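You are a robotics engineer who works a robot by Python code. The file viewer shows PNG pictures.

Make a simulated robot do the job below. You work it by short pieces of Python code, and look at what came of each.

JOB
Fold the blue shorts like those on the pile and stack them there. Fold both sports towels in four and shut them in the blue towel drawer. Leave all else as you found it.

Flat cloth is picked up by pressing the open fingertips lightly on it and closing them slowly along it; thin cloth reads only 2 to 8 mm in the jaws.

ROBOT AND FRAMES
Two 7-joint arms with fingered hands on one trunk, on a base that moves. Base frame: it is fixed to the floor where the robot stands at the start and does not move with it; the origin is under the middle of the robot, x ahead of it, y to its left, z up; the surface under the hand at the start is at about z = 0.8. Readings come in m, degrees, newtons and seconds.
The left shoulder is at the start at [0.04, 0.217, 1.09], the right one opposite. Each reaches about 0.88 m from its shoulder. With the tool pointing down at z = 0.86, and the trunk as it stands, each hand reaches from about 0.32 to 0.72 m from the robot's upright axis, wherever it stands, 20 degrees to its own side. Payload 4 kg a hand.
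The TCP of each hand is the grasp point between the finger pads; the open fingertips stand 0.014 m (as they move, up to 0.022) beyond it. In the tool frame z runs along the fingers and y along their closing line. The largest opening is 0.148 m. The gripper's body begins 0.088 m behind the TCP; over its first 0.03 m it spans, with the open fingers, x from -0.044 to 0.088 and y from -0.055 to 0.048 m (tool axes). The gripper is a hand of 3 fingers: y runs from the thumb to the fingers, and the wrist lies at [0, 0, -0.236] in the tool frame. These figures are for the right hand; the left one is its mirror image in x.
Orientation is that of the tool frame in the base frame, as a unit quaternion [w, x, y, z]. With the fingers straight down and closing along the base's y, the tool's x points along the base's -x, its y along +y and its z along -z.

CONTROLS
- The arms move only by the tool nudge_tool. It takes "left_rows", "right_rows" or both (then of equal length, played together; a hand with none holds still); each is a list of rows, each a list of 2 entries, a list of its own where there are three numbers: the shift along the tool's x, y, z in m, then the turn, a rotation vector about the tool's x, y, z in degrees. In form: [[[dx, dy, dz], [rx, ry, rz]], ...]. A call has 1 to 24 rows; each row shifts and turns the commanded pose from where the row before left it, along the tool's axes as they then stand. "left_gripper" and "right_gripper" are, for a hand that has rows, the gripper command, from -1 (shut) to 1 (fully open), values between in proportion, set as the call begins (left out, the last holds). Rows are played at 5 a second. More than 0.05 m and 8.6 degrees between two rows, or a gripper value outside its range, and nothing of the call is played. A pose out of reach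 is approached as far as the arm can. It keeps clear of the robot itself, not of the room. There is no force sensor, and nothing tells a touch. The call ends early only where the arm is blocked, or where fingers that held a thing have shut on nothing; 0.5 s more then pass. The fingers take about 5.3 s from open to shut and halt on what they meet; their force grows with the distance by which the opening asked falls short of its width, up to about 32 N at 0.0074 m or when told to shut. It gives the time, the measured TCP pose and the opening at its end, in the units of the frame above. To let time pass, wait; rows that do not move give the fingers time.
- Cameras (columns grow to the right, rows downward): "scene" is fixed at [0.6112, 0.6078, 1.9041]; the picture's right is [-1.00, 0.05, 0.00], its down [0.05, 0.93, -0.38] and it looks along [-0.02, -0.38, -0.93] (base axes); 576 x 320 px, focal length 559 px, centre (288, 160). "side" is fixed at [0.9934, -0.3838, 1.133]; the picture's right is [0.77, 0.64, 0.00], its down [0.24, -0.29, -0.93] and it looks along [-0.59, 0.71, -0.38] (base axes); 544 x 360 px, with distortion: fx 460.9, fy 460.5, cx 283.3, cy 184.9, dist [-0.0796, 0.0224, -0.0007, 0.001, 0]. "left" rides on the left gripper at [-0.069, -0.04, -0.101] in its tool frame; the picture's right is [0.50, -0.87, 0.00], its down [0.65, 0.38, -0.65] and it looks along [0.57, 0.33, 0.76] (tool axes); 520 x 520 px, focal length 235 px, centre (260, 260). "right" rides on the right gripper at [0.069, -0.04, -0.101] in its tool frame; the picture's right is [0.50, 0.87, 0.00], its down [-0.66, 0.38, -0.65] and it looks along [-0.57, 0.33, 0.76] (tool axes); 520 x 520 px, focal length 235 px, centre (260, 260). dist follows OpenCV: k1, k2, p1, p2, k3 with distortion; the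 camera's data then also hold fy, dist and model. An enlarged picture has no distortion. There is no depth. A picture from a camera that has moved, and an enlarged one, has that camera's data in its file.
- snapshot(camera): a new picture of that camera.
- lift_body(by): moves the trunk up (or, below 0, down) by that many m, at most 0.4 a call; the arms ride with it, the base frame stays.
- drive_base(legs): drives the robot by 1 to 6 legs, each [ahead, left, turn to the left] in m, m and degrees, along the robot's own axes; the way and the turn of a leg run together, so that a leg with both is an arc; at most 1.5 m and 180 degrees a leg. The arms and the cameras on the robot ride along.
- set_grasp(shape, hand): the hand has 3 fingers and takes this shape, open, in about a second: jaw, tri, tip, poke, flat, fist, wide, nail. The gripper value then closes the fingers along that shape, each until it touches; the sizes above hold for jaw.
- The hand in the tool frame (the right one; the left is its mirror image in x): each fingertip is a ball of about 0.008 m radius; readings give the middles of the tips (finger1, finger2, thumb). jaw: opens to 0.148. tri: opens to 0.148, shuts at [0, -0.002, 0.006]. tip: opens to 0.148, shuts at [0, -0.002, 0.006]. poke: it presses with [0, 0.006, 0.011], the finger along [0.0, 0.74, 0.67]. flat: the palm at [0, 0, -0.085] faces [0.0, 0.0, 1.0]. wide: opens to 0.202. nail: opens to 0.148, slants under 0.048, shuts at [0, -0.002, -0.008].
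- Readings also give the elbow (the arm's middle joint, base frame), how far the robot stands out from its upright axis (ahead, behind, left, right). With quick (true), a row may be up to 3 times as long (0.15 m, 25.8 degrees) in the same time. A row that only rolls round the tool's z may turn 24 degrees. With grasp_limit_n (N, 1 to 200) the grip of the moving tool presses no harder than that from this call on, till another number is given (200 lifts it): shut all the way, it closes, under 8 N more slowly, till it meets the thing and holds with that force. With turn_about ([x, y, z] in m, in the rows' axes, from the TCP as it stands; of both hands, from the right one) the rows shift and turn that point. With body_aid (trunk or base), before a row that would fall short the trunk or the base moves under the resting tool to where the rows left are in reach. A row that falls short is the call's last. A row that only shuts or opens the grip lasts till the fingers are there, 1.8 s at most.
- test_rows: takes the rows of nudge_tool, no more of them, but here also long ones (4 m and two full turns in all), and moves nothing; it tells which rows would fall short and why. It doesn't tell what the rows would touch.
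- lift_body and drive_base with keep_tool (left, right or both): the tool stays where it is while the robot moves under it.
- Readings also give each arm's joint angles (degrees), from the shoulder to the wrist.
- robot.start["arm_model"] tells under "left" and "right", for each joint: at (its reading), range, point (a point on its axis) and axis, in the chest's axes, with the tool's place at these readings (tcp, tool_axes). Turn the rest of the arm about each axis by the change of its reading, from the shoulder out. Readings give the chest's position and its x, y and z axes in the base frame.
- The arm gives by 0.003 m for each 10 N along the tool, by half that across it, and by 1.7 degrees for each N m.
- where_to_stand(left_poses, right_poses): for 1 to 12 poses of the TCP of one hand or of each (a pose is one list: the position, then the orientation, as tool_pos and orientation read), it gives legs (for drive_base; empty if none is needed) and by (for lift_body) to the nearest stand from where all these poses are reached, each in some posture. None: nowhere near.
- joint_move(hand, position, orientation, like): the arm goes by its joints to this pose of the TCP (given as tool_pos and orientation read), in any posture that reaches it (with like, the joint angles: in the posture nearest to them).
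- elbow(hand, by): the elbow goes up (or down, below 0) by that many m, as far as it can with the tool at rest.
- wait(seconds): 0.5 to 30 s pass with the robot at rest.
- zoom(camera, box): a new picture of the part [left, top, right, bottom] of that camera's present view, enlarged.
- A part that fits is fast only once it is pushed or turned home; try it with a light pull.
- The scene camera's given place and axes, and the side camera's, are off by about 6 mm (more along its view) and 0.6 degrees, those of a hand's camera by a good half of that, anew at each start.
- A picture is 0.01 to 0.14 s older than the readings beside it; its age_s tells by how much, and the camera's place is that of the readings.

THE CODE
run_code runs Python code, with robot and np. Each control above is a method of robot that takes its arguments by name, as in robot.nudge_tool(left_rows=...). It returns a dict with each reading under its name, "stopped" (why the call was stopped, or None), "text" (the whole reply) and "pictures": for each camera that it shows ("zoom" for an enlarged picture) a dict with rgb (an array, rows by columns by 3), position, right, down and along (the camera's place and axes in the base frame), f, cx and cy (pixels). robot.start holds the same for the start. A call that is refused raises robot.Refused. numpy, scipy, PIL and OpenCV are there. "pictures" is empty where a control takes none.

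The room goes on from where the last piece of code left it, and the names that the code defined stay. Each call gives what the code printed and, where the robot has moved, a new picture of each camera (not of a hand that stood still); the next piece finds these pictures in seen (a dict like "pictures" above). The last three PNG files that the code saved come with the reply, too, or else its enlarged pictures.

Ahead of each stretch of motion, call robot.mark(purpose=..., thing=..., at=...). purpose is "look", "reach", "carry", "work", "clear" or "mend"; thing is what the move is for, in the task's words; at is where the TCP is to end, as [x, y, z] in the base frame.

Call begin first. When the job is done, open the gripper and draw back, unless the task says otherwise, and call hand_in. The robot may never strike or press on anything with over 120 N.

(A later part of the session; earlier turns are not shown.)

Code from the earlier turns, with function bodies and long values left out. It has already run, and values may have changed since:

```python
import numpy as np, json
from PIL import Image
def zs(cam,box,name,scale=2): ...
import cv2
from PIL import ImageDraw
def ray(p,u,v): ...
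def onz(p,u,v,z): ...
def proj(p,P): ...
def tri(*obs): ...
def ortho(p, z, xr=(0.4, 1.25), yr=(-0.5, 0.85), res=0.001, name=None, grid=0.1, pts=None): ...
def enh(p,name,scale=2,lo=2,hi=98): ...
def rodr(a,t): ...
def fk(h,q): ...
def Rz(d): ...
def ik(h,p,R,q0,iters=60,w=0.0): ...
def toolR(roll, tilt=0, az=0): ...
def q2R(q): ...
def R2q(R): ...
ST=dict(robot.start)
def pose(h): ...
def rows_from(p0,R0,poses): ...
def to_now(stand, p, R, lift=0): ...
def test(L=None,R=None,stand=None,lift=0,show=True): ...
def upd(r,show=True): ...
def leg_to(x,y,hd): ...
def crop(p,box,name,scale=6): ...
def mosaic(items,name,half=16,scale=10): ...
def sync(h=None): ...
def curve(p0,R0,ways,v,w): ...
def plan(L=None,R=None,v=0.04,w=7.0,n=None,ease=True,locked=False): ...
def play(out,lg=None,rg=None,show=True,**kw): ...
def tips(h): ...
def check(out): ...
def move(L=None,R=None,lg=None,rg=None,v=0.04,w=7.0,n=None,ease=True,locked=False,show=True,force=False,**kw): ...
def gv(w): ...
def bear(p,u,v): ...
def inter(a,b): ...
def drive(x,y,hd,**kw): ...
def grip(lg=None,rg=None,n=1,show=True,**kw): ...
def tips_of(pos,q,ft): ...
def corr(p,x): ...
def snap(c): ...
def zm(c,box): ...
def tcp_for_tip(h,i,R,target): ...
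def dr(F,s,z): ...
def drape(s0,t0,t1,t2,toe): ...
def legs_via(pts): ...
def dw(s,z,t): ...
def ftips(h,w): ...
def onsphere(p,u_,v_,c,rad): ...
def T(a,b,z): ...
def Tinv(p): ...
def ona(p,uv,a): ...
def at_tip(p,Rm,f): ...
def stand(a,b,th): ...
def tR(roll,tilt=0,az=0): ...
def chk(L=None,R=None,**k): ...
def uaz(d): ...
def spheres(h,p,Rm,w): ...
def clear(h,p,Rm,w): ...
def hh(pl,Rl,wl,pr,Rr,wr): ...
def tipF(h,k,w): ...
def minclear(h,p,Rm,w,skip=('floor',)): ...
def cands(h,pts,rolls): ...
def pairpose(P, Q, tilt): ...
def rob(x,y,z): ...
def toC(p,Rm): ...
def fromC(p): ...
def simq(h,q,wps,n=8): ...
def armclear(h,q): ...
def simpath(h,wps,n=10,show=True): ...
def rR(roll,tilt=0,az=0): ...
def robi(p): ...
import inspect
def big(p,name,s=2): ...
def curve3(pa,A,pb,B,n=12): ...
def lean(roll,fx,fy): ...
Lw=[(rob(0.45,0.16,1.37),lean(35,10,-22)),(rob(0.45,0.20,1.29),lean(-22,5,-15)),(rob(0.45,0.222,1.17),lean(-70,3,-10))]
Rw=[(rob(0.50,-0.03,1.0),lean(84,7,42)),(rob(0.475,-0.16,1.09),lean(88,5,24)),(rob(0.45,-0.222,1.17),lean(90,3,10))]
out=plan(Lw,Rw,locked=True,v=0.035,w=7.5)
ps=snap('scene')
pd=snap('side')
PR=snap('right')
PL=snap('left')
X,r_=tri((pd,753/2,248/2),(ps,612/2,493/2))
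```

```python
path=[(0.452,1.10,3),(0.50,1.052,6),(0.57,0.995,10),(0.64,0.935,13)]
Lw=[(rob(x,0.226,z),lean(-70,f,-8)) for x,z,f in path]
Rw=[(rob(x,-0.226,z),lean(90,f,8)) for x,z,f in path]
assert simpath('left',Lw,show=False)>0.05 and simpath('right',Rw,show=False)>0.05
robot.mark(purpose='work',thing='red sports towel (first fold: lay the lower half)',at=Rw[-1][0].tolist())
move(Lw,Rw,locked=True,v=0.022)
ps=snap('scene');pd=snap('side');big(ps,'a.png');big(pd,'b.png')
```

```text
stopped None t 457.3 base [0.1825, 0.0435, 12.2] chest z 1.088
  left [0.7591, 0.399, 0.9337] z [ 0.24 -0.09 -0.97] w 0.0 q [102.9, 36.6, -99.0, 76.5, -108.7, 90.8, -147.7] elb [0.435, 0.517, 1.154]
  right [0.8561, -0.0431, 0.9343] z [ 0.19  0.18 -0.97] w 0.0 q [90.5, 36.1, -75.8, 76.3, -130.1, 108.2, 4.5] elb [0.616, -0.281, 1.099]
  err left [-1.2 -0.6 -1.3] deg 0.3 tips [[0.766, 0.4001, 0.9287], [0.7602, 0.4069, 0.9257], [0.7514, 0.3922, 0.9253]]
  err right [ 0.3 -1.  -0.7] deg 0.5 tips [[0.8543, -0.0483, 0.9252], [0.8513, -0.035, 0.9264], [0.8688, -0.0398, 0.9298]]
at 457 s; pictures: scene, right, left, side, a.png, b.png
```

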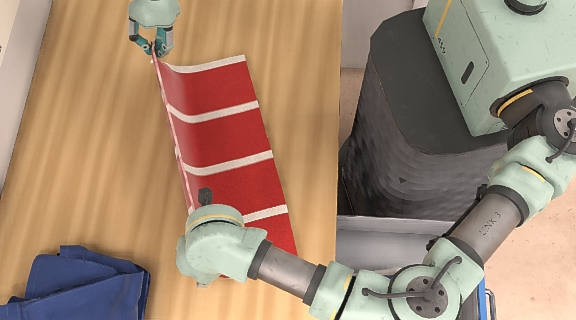

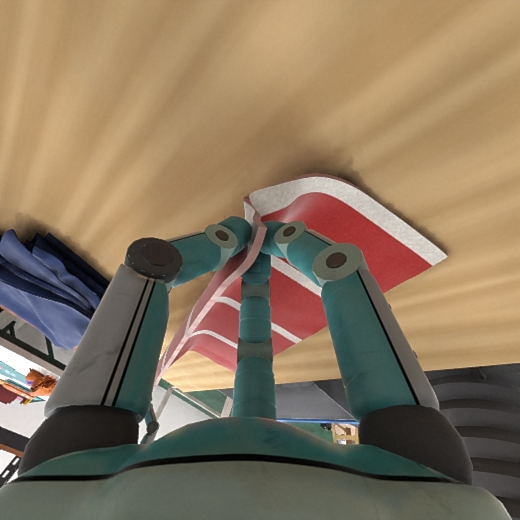

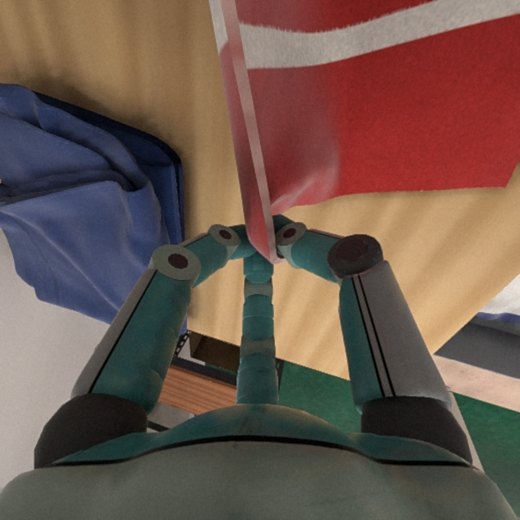

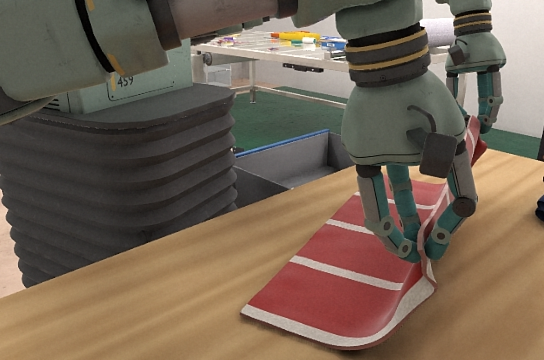

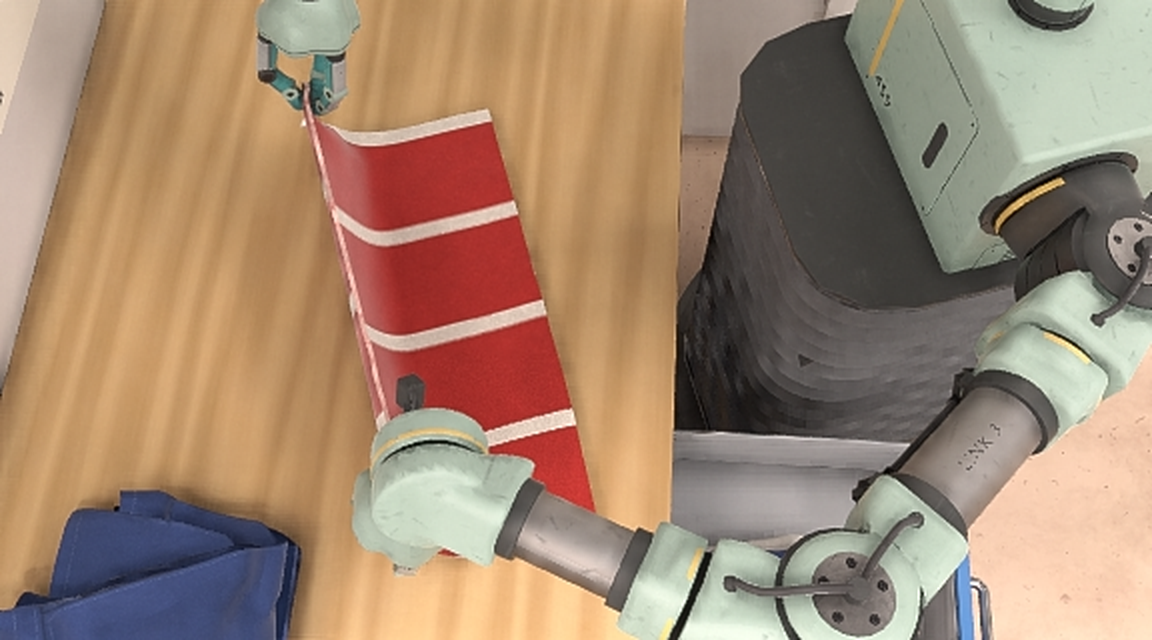

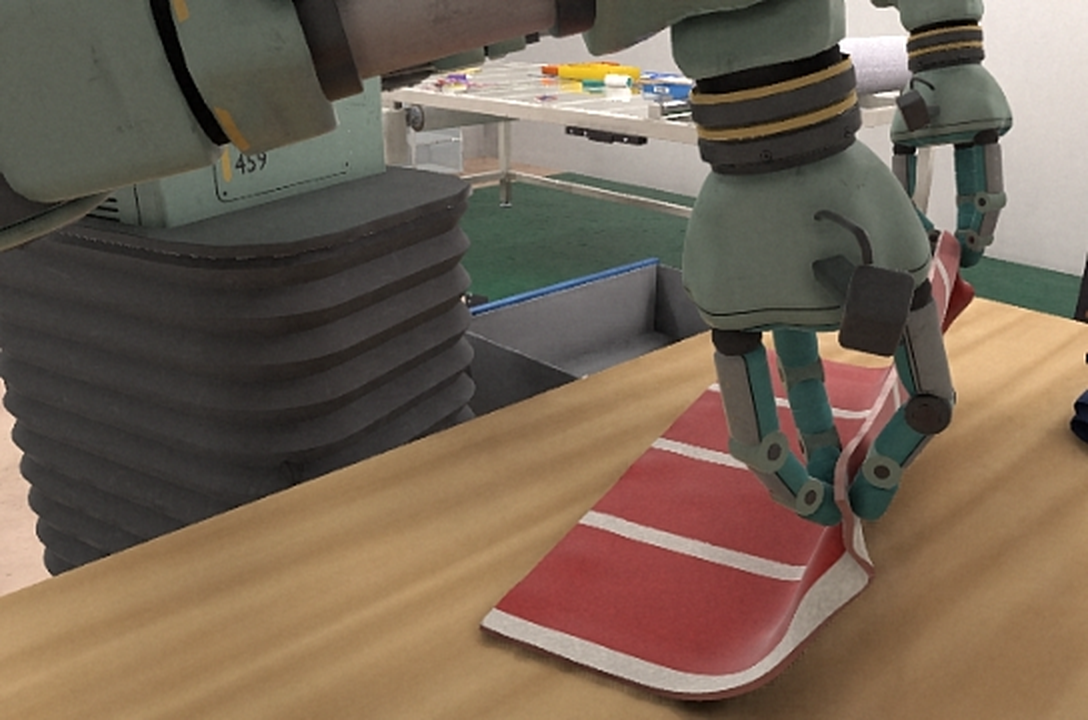

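```python
PR=snap('right');PL=snap('left')
print('D',robi(onz(ps,488/2,110/2,0.803)).round(4),robi(onz(pd,481/2,624/2,0.803)).round(4),robi(onz(PR,448,257,0.803)).round(4))
print('A',robi(onz(PL,505,187,0.803)).round(4))
for u,v in [(515,207),(545,308),(575,417),(595,508)]: print(robi(onz(ps,u/2,v/2,0.803)).round(4))
print('left edge',robi(onz(PL,345,194,0.803)).round(4))
zl=zm('left',[200,160,320,280]);big(zl,'a.png',2)
zd=zm('side',[440,90,510,170]);big(zd,'b.png',2)
zr=zm('right',[190,160,330,300]);big(zr,'c.png',2)
```

```text
D [ 0.4622 -0.2509  0.803 ] [ 0.4588 -0.2415  0.803 ] [ 0.4591 -0.244   0.803 ]
A [0.4653 0.2491 0.803 ]
[ 0.4612 -0.1205  0.803 ]
[0.4583 0.0057 0.803 ]
[0.4578 0.1311 0.803 ]
[0.4622 0.2271 0.803 ]
left edge [0.5897 0.2447 0.803 ]
at 458 s; pictures: a.png, b.png, c.png
```

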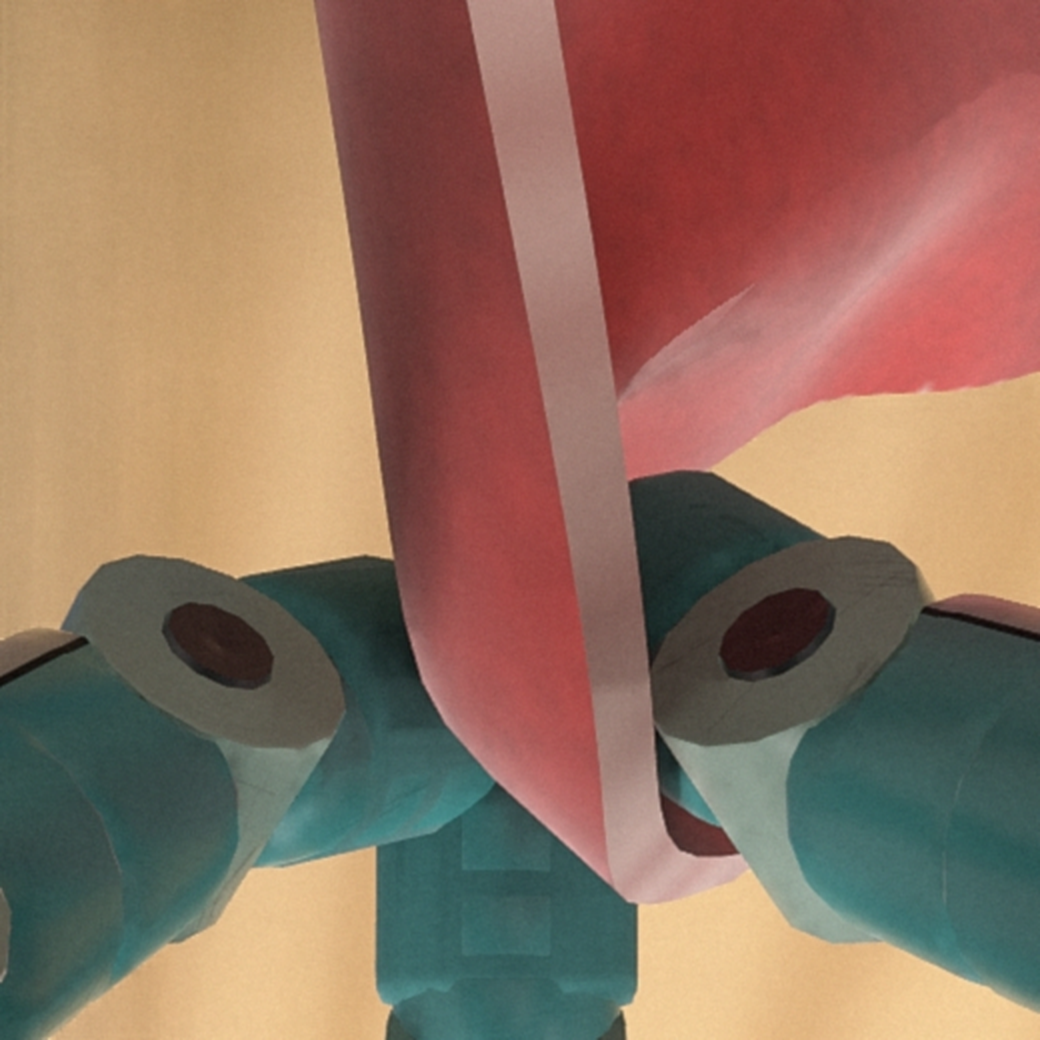

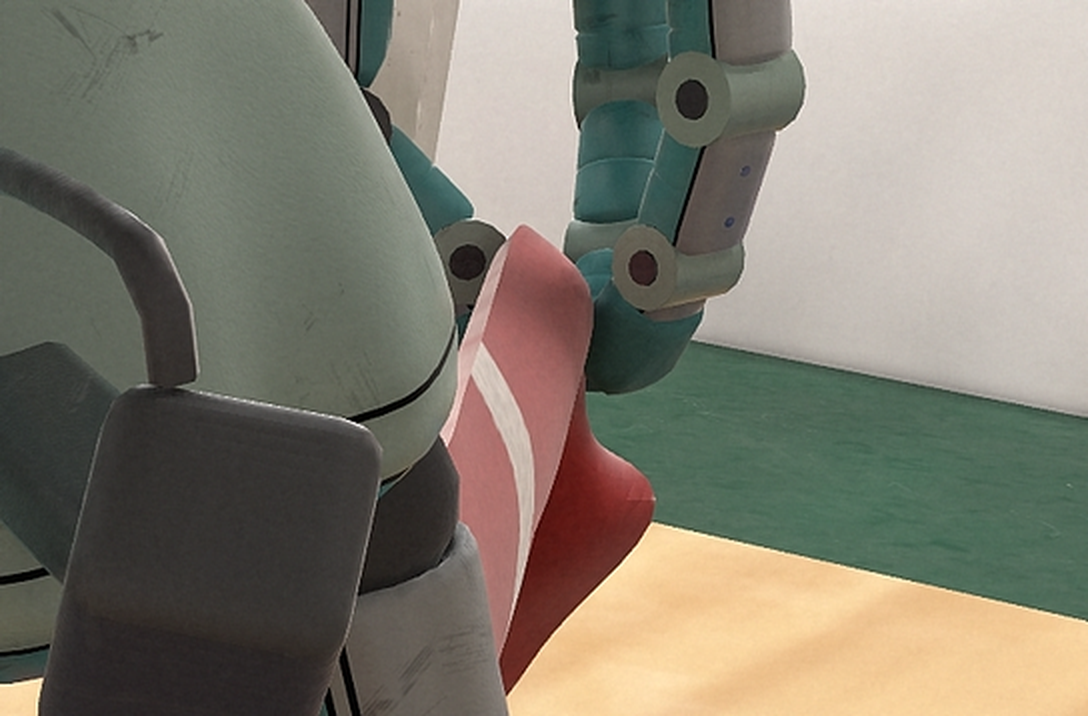

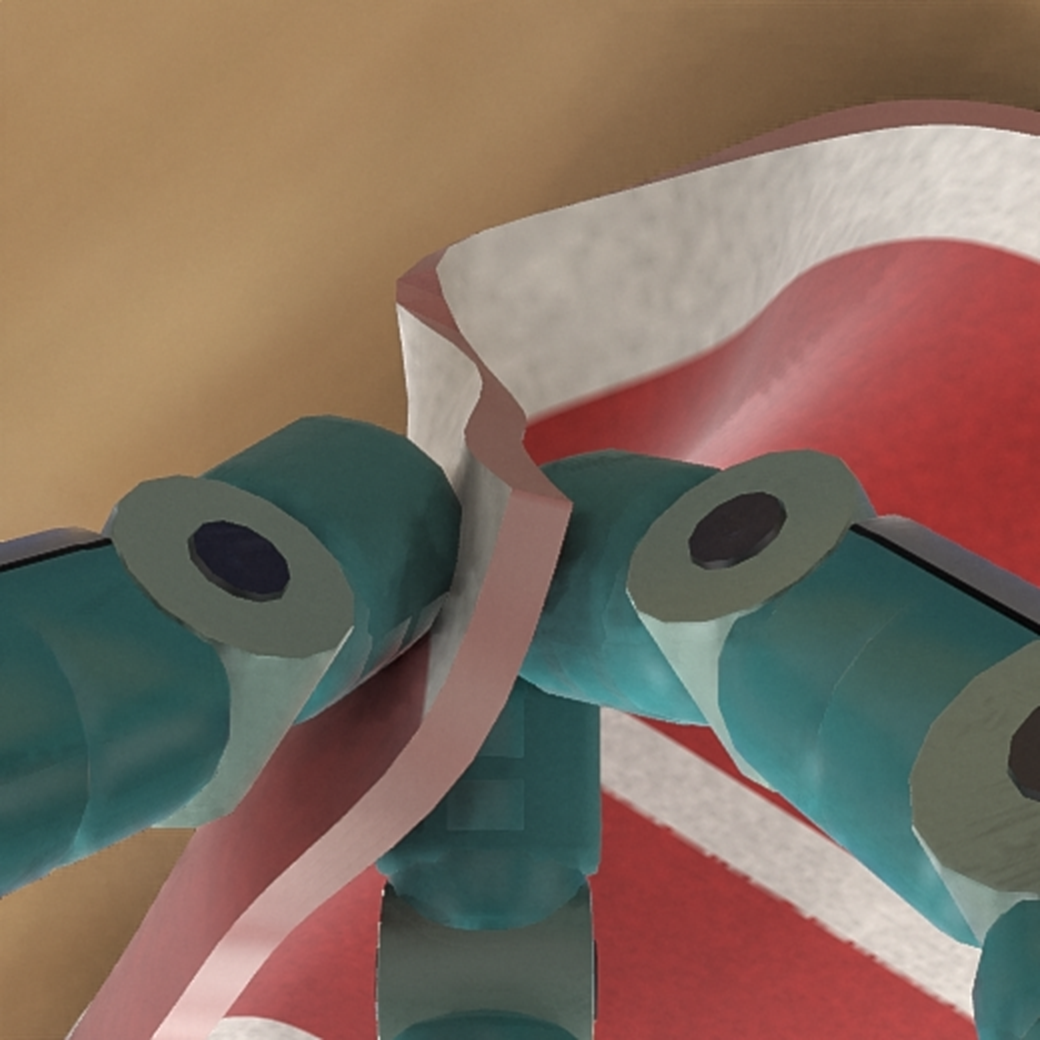

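```python
path=[(0.60,0.926,16),(0.552,0.897,20),(0.515,0.86,24),(0.497,0.836,26)]
Lw=[(rob(x,0.228,z),lean(-72,f,-6)) for x,z,f in path]
Rw=[(rob(x,-0.224,z),lean(90,f,6)) for x,z,f in path]
print(simpath('left',Lw[-1:]),simpath('right',Rw[-1:]))
assert simpath('left',Lw,show=False)>0.05 and simpath('right',Rw,show=False)>0.05
robot.mark(purpose='work',thing='red sports towel (first fold: edge onto edge)',at=Rw[-1][0].tolist())
move(Lw,Rw,locked=True,v=0.018)
ps=snap('scene');pd=snap('side');big(ps,'a.png');big(pd,'b.png')
```

```text
left [93.0, 56.0, -103.0, 126.0, -142.0, 80.0, -107.0] 0.0001 elbow [-0.189, 0.573, 1.095]
  min clear {'table': 0.187, 'front': 0.267, 'near': 0.235, 'far': 0.268, 'wall': 0.87}
   right [71.0, 54.0, -74.0, 126.0, -151.0, 99.0, 40.0] 0.0001 elbow [0.118, -0.375, 1.018]
  min clear {'table': 0.15, 'front': 0.576, 'near': 0.417, 'far': 0.743, 'wall': 0.112}
0.187 0.112
stopped None t 460.8 base [0.1825, 0.0435, 12.2] chest z 1.0864
  left [0.6187, 0.3706, 0.8353] z [ 0.44 -0.01 -0.9 ] w 0.0 q [93.7, 55.6, -103.0, 126.8, -141.5, 80.5, -107.3] elb [0.344, 0.591, 1.096]
  right [0.7159, -0.0718, 0.8353] z [ 0.41  0.19 -0.89] w 0.0 q [70.6, 54.6, -73.1, 126.8, -151.5, 99.5, 39.2] elb [0.55, -0.387, 1.018]
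  err left [-1.4 -0.8 -0.7] deg 0.5 tips [[0.6265, 0.372, 0.832], [0.622, 0.3801, 0.8285], [0.6129, 0.3648, 0.8249]]
  err right [ 0.3 -1.4 -0.7] deg 0.4 tips [[0.7167, -0.0761, 0.8269], [0.7128, -0.0637, 0.8285], [0.7288, -0.0683, 0.8325]]
at 461 s; pictures: scene, right, left, side, a.png, b.png
```

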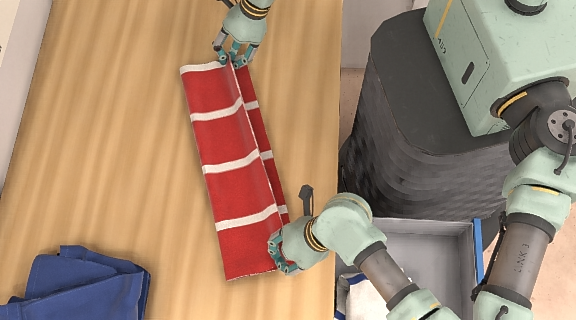

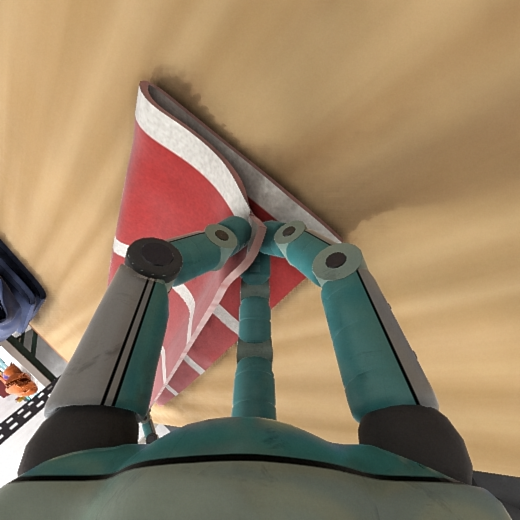

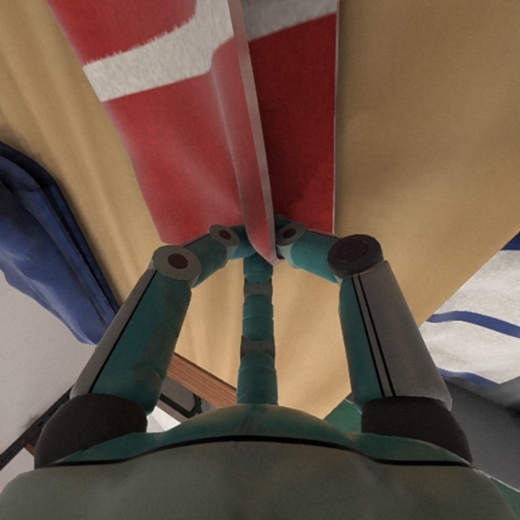

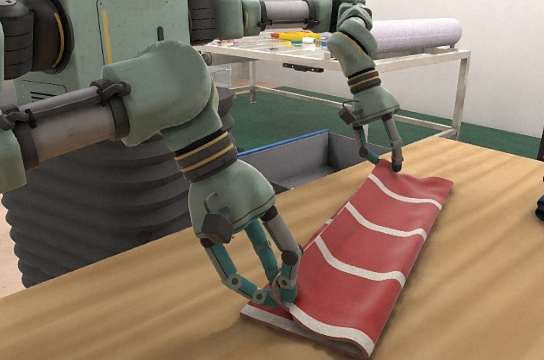

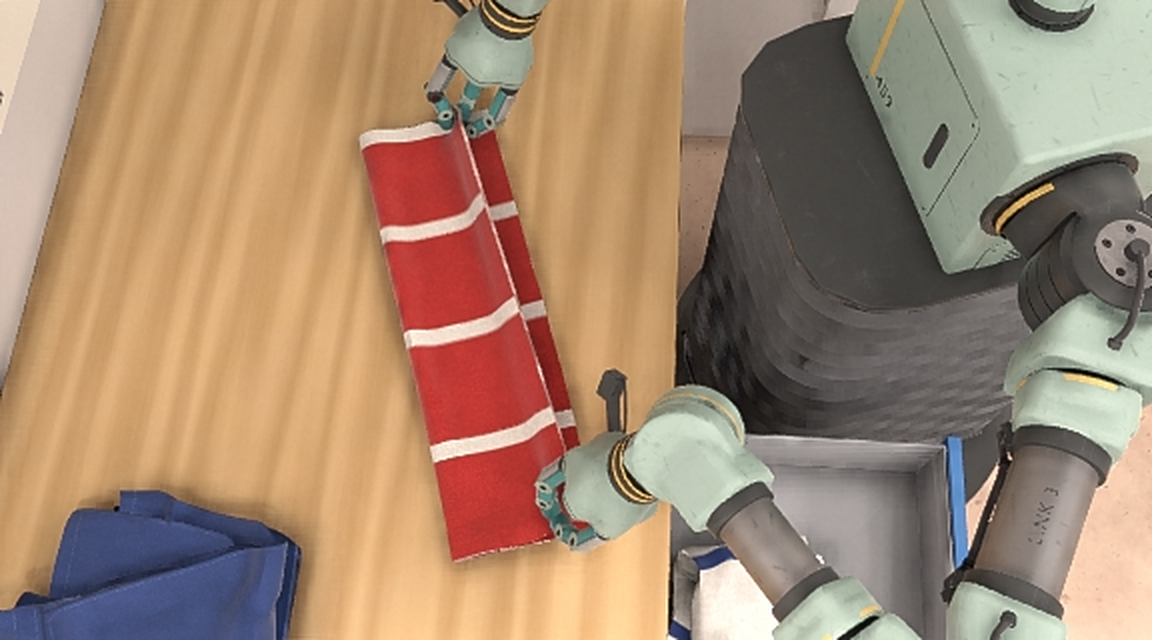

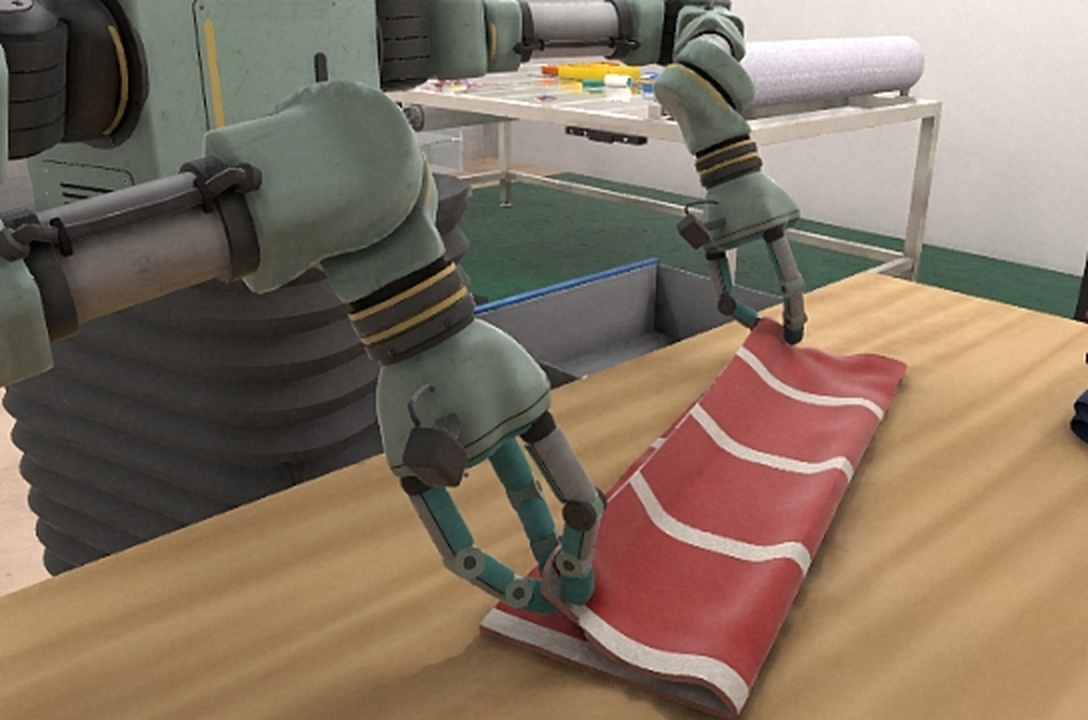

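```python
PR=snap('right');PL=snap('left')
for u,v in [(361,140),(381,236),(405,339),(431,453),(452,560)]: print(robi(onz(ps,u/2,v/2,0.812)).round(4))
for u,v in [(515,207),(545,308),(575,417)]: print('bottom',robi(onz(ps,u/2,v/2,0.803)).round(4))
X,r_=tri((pd,747/2,700/2),(PR,141,82));print('apex',robi(X).round(4),r_)
zd=zm('side',[225,270,395,360]);big(zd,'b.png',2)
zsn=zm('scene',[160,40,320,290]);big(zsn,'a.png',2)
```

```text
[ 0.61   -0.2432  0.812 ]
[ 0.6107 -0.1184  0.812 ]
[0.6088 0.0064 0.812 ]
[0.6074 0.1336 0.812 ]
[0.6094 0.2432 0.812 ]
bottom [ 0.4612 -0.1205  0.803 ]
bottom [0.4583 0.0057 0.803 ]
bottom [0.4578 0.1311 0.803 ]
apex [ 0.6121 -0.2443  0.8142] [0.0017111687823157737, 0.0017111687823158168]
at 461 s; pictures: b.png, a.png
```

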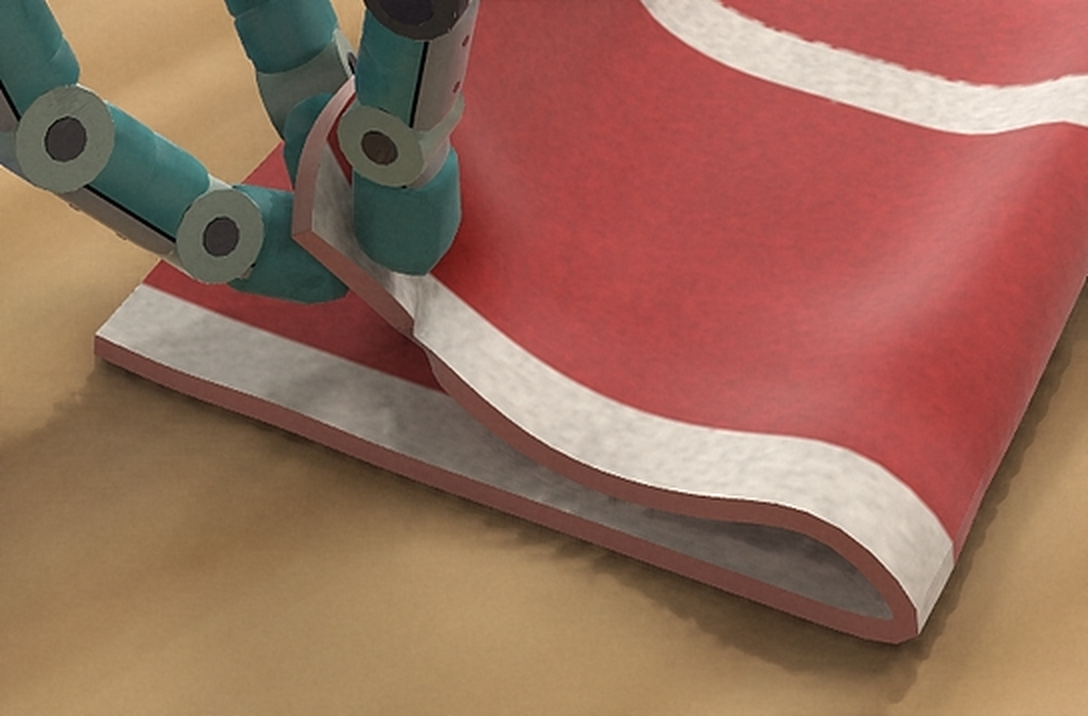

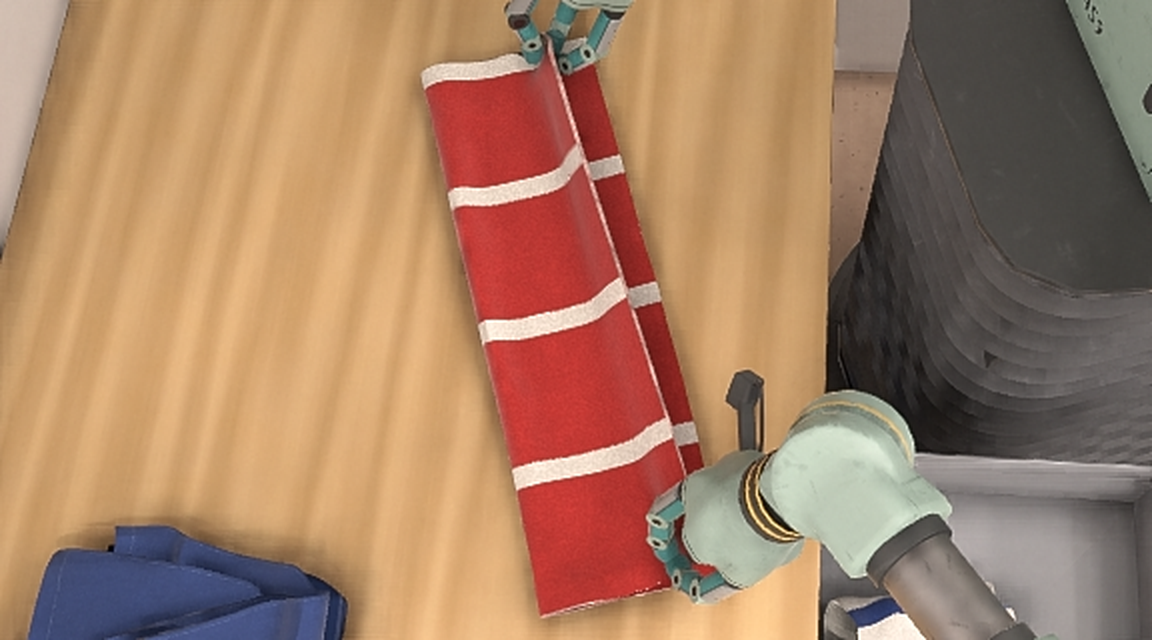

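```python
robot.mark(purpose='clear',thing='red sports towel',at=rob(0.475,-0.285,0.865).tolist())
move([(rob(0.492,0.228,0.835),lean(-72,25,-6))],[(rob(0.492,-0.224,0.834),lean(90,25,6))],n=6,lg=gv(0.05),rg=gv(0.05),show=False)
print(ST['left_width'],ST['right_width'])
Lw=[(rob(0.484,0.262,0.842),lean(-72,22,-6)),(rob(0.476,0.30,0.868),lean(-62,15,-4))]
Rw=[(rob(0.484,-0.258,0.840),lean(90,22,6)),(rob(0.476,-0.295,0.866),lean(100,15,4))]
assert simpath('left',Lw,show=False)>0.05 and simpath('right',Rw,show=False)>0.05
move(Lw,Rw,locked=True,v=0.018,lg=gv(0.06),rg=gv(0.06))
ps=snap('scene');pd=snap('side');big(ps,'a.png');big(pd,'b.png')
```

```text
0.0518 0.0508
stopped None t 464.1 base [0.1825, 0.0435, 12.2] chest z 1.0864
  left [0.5838, 0.4368, 0.8676] z [ 0.26 -0.01 -0.97] w 0.0608 q [100.7, 63.2, -101.8, 119.7, -123.1, 88.2, -120.4] elb [0.297, 0.609, 1.117]
  right [0.7109, -0.1457, 0.8658] z [ 0.24  0.12 -0.96] w 0.0598 q [78.6, 62.3, -73.6, 120.2, -134.8, 104.4, 13.5] elb [0.525, -0.422, 1.057]
  err left [-0.6 -0.5 -0.4] deg 0.4 tips [[0.6195, 0.4239, 0.8715], [0.5788, 0.4746, 0.8595], [0.5578, 0.4116, 0.8546]]
  err right [ 0.8 -1.5 -0.2] deg 0.4 tips [[0.7079, -0.182, 0.854], [0.6829, -0.1216, 0.8557], [0.7463, -0.1313, 0.8701]]
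at 464 s; pictures: scene, right, left, side, a.png, b.png
```

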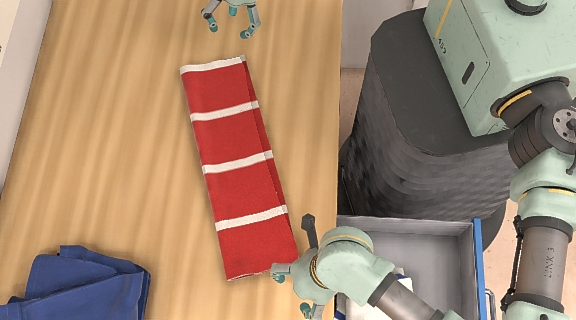

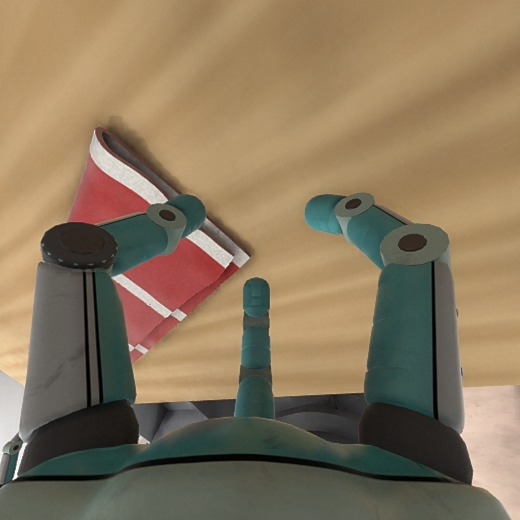

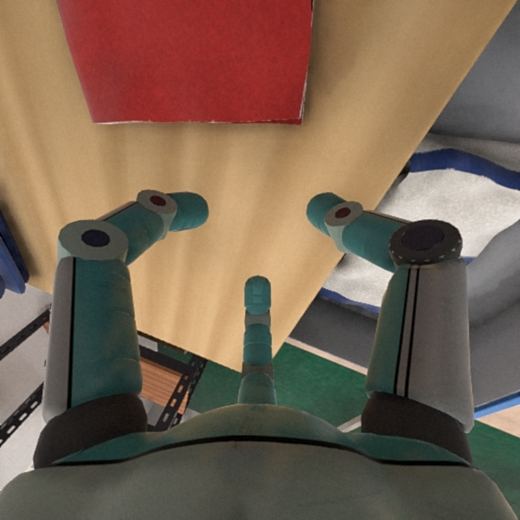

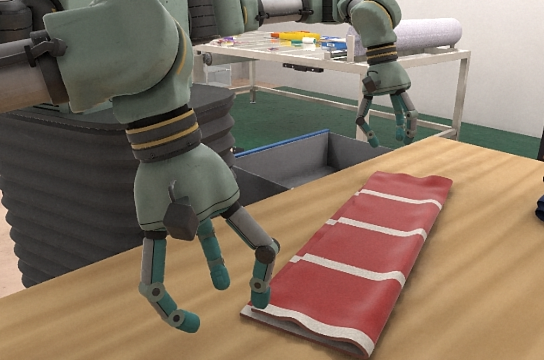

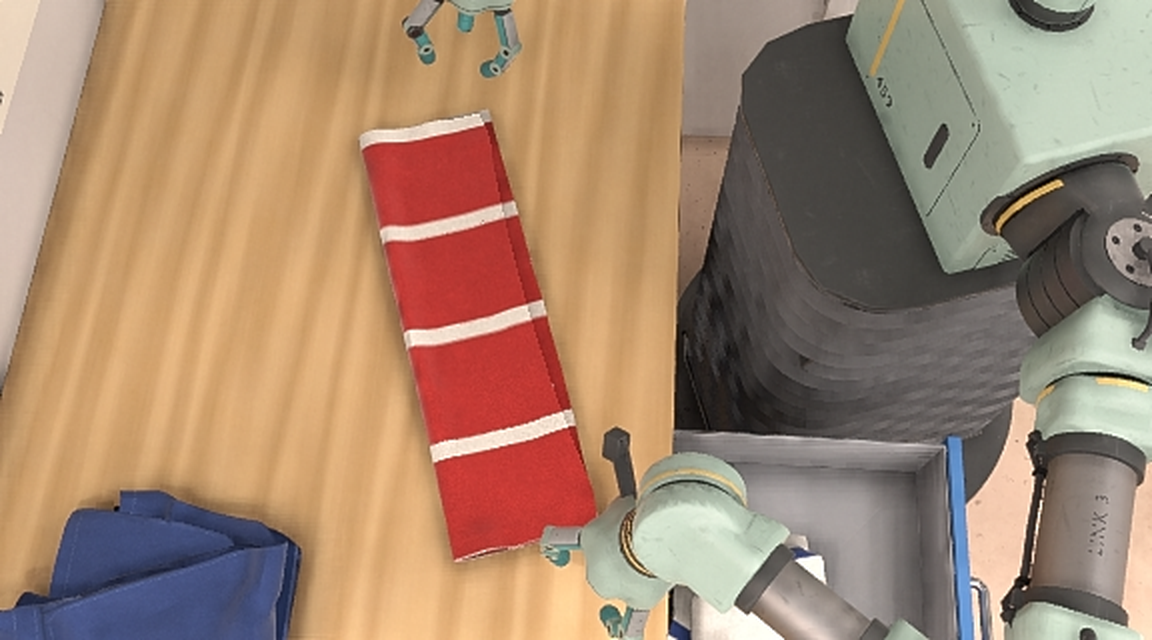

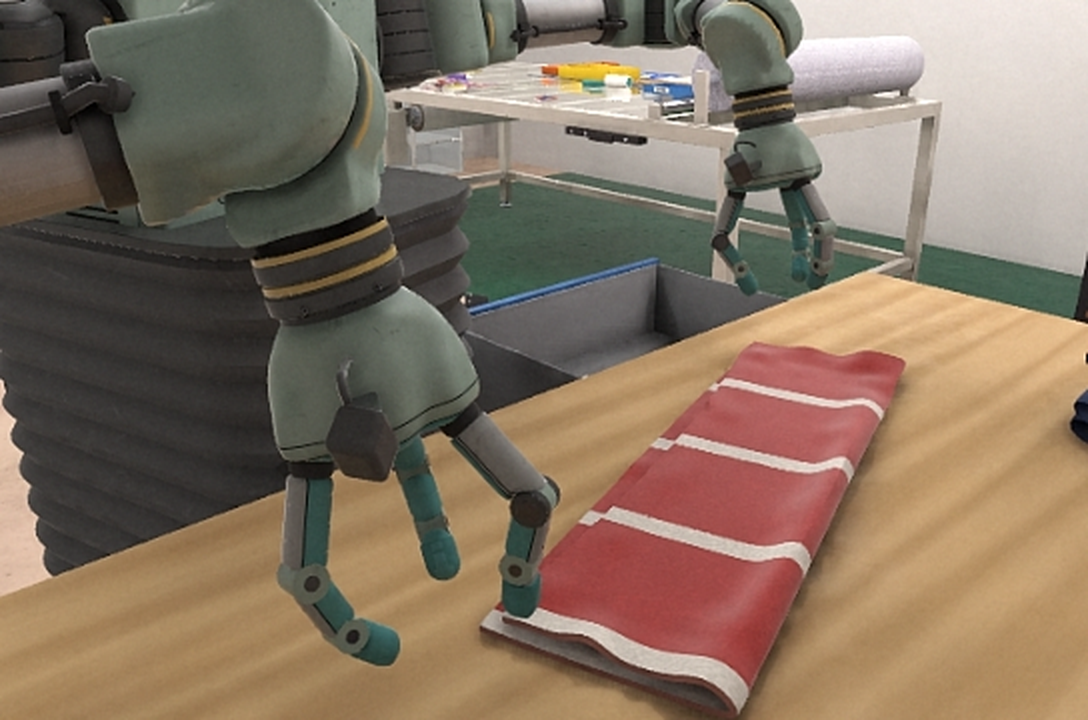

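```python
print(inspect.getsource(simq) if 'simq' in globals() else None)
Rw=[(rob(0.53,-0.17,0.90),lean(150,6,2)),(rob(0.588,0.001,0.875),lean(200,0,0)),(rob(0.588,0.001,0.8165),lean(200,0,0))]
print(simpath('right',Rw))
Lw=[(rob(0.47,0.27,0.91),lean(0,6,0)),(rob(0.47,0.22,0.92),lean(70,0,0)),(rob(0.48,0.17,0.91),lean(140,0,0)),(rob(0.495,0.001,0.86),lean(140,0,0)),(rob(0.495,0.001,0.8165),lean(140,0,0))]
print(simpath('left',Lw))
for rl in (140,150,160):
  for az in (100,120,140,160,180):
    for tl in (24,28,32):
        print(rl,az,tl,hh(rob(0.495,0.001,0.8165),lean(rl,0,0),0.06,rob(0.576,0.001,0.832),rR(200,tl,az),0.0),hh(rob(0.507,0.001,0.8165),lean(rl,0,0),0.0,rob(0.576,0.001,0.832),rR(200,tl,az),0.0))
```

```text
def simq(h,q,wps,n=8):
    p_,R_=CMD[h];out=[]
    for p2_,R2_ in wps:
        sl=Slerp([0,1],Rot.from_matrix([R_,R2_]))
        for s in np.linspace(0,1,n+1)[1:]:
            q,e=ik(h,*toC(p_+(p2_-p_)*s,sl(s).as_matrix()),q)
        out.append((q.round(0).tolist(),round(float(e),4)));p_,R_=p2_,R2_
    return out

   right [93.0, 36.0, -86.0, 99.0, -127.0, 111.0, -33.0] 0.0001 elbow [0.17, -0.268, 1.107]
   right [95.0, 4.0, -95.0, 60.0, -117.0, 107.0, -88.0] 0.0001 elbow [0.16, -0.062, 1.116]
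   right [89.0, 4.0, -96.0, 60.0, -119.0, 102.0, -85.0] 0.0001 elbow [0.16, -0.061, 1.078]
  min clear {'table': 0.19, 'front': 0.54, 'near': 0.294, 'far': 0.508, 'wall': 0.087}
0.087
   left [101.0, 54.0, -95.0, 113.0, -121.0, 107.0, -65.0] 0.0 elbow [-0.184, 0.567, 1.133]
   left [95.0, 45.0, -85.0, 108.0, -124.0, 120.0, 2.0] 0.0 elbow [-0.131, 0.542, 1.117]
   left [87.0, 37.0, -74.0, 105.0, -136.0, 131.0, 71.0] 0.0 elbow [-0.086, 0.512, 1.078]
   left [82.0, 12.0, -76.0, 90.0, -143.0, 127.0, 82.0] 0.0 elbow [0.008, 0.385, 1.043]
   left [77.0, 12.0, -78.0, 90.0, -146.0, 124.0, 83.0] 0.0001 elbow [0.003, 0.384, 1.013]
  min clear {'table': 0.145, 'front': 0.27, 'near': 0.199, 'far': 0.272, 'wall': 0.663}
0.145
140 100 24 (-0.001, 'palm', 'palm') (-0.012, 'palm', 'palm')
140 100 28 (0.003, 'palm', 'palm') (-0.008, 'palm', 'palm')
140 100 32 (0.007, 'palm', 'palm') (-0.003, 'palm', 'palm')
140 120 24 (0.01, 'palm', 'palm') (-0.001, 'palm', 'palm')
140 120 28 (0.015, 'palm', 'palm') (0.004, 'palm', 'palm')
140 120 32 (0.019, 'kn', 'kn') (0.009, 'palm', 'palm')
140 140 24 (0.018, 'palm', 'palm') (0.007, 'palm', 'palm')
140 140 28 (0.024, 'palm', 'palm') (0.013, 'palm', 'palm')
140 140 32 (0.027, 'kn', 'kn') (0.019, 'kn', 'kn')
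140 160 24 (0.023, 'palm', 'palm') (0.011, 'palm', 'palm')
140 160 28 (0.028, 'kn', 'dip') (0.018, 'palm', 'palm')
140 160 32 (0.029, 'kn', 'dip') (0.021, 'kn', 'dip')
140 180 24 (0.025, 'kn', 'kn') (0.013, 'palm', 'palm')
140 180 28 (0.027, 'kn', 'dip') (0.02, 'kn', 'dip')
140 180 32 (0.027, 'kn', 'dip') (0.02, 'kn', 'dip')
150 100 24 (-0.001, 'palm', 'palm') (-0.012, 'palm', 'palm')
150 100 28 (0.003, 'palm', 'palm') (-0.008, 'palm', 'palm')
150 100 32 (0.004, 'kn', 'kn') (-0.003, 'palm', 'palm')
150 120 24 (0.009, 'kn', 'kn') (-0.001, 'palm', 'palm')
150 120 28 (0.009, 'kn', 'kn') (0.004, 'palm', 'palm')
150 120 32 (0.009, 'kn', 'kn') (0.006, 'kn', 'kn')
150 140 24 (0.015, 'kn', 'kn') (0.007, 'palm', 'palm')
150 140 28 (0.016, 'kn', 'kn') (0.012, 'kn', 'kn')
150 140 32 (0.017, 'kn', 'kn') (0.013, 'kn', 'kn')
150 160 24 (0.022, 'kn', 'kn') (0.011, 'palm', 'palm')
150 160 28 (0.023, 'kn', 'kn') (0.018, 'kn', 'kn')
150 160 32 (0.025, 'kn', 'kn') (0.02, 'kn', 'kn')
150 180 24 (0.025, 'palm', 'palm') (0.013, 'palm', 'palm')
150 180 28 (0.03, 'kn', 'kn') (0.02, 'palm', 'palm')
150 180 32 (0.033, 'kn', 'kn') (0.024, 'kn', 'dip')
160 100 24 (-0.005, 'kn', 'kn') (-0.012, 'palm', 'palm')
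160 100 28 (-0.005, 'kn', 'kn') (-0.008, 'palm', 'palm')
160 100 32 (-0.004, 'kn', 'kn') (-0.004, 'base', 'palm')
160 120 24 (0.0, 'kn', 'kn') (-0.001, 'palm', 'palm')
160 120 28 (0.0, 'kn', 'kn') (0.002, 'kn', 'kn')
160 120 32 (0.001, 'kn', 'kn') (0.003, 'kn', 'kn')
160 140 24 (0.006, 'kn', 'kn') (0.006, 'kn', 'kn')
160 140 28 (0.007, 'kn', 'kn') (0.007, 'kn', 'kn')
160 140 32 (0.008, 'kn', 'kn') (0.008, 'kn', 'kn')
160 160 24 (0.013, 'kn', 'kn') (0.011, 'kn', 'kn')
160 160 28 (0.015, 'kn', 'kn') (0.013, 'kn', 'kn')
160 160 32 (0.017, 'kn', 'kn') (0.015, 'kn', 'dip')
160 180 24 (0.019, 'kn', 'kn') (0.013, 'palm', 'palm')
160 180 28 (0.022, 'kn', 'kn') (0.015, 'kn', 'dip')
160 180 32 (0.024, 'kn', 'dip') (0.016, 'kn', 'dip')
at 464 s; pictures: none, as the robot has not moved
```

```python
for az,tl in [(125,28),(132,28),(140,28),(140,25),(150,25)]:
    print(az,tl,hh(rob(0.495,0.001,0.8165),lean(140,0,0),0.06,rob(0.576,0.001,0.832),rR(200,tl,az),0.0),hh(rob(0.505,0.001,0.8165),lean(140,0,0),0.0,rob(0.576,0.001,0.832),rR(200,tl,az),0.0),simq('right',np.array(ST['right_joint angles']),Rw+[(rob(0.576,0.001,0.832),rR(200,tl,az))])[-1])
print('near first')
for az,tl in [(-20,28),(-40,28),(-50,28),(0,25)]:
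    print(az,tl,hh(rob(0.507,0.001,0.832),rR(140,tl,az),0.0,rob(0.588,0.001,0.8165),rR(200,0,0),0.06),hh(rob(0.507,0.001,0.832),rR(140,tl,az),0.0,rob(0.577,0.001,0.8165),rR(200,0,0),0.0),simq('left',np.array(ST['left_joint angles']),Lw+[(rob(0.507,0.001,0.832),rR(140,tl,az))])[-1])
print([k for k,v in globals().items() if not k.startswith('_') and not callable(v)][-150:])
```

```text
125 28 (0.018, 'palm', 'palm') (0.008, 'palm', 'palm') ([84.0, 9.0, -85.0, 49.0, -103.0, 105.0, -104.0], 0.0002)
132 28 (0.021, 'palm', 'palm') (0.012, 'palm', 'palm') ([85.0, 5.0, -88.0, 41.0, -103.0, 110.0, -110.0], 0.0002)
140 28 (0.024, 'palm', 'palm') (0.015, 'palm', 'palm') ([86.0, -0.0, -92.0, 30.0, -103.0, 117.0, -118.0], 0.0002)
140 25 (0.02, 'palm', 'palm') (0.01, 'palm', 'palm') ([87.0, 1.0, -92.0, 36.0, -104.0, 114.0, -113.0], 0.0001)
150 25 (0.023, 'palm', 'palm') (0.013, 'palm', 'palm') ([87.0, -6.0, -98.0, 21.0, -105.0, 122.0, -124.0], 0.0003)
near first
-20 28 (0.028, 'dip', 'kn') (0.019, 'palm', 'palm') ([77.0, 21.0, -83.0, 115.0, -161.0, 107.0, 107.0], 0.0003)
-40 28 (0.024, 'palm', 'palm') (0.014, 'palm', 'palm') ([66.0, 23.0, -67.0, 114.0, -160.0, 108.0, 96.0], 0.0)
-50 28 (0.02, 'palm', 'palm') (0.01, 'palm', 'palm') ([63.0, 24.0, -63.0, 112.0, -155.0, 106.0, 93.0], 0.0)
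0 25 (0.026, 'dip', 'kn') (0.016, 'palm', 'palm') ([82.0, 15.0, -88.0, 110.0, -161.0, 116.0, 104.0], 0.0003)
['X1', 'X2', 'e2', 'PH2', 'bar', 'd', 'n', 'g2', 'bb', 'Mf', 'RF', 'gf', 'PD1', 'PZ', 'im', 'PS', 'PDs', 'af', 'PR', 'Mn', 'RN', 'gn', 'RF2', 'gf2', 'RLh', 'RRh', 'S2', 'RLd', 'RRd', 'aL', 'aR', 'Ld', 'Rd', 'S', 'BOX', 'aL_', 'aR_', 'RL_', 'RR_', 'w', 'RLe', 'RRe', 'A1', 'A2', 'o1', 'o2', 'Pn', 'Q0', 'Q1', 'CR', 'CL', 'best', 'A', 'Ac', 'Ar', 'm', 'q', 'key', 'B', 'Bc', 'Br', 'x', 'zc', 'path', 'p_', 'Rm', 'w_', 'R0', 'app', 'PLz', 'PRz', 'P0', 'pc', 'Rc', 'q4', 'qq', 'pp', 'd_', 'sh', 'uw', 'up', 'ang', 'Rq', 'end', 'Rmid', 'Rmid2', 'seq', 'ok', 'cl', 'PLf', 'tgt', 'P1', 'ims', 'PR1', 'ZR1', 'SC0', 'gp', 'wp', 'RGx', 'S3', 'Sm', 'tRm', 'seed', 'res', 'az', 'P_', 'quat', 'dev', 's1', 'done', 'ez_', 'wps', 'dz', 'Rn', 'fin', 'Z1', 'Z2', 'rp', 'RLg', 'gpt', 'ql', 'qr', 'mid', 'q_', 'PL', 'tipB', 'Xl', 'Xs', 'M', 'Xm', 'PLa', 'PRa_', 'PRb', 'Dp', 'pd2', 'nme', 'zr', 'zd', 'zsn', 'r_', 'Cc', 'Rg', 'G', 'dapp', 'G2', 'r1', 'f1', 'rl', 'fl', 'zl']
at 464 s; pictures: none, as the robot has not moved
```

```python
Rw=[(rob(0.50,-0.22,0.895),lean(130,9,3)),(rob(0.55,-0.10,0.90),lean(165,4,1)),(rob(0.588,0.001,0.87),lean(200,0,0))]
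Lw=[(rob(0.47,0.27,0.91),lean(5,8,0)),(rob(0.47,0.22,0.92),lean(72,2,0)),(rob(0.478,0.16,0.90),lean(140,0,0))]
print(hh(*Lw[-1],0.06,*Rw[-1],0.06))
assert simpath('left',Lw,show=False)>0.05 and simpath('right',Rw,show=False)>0.05
robot.mark(purpose='reach',thing='red sports towel (middle of the folded strip)',at=rob(0.588,0.001,0.8165).tolist())
move(Lw,Rw,locked=True,v=0.04,w=8.3)
ps=snap('scene');PR=snap('right');PL=snap('left')
def orthoR(p,z,name,xr=(0.40,0.68),yr=(-0.30,0.30),res=0.0005,grid=0.05,pts=()):
    H=int((xr[1]-xr[0])/res);W=int((yr[1]-yr[0])/res)
    xs=xr[1]-(np.arange(H)+.5)*res; ys=yr[1]-(np.arange(W)+.5)*res
    X,Y=np.meshgrid(xs,ys,indexing='ij');bx,by,bh=ST['robot x, y, heading']
    P=np.stack([X,Y,np.zeros_like(X)],-1)@Rz(bh).T+[bx,by,z]
    uv=np.nan_to_num(proj(p,P),nan=-100).astype(np.float32)-0.5
    im=Image.fromarray(cv2.remap(p['rgb'],uv[...,0],uv[...,1],cv2.INTER_CUBIC));d=ImageDraw.Draw(im,'RGBA')
    for x in np.arange(np.ceil(xr[0]/grid)*grid,xr[1],grid):
        r=(xr[1]-x)/res;d.line([(0,r),(W,r)],fill=(255,255,255,80));d.text((2,r),'%.2f'%x,fill=(255,255,0))
    for y in np.arange(np.ceil(yr[0]/grid)*grid,yr[1],grid):
        c=(yr[1]-y)/res;d.line([(c,0),(c,H)],fill=(255,255,255,80));d.text((c+2,2),'%.2f'%y,fill=(255,255,0))
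    for q in pts:
        r=(xr[1]-q[0])/res;c=(yr[1]-q[1])/res;d.ellipse([c-4,r-4,c+4,r+4],outline=(0,255,0))
    im.save(name)
orthoR(PR,0.809,'a.png');orthoR(PL,0.809,'b.png');orthoR(ps,0.809,'c.png')
```

```text
(0.068, 'kn', 'kn')
stopped None t 470.9 base [0.1825, 0.0435, 12.2] chest z 1.0864
  left [0.6152, 0.3011, 0.8989] z [-0. -0. -1.] w 0.0608 q [85.5, 35.5, -73.9, 107.2, -137.3, 130.9, 73.1] elb [0.445, 0.514, 1.071]
  right [0.7578, 0.1686, 0.8691] z [ 0.  0. -1.] w 0.0598 q [95.2, 5.0, -96.1, 63.1, -116.5, 105.4, -85.7] elb [0.628, -0.084, 1.118]
  err left [-0.7  0.2 -1.1] deg 0.5 tips [[0.5775, 0.3, 0.8933], [0.6355, 0.2684, 0.8929], [0.6325, 0.3349, 0.8927]]
  err right [ 0.8 -0.1 -0.9] deg 0.2 tips [[0.7956, 0.1699, 0.863], [0.7401, 0.1352, 0.8629], [0.7378, 0.2009, 0.8631]]
at 471 s; pictures: scene, right, left, side, a.png, b.png, c.png
```

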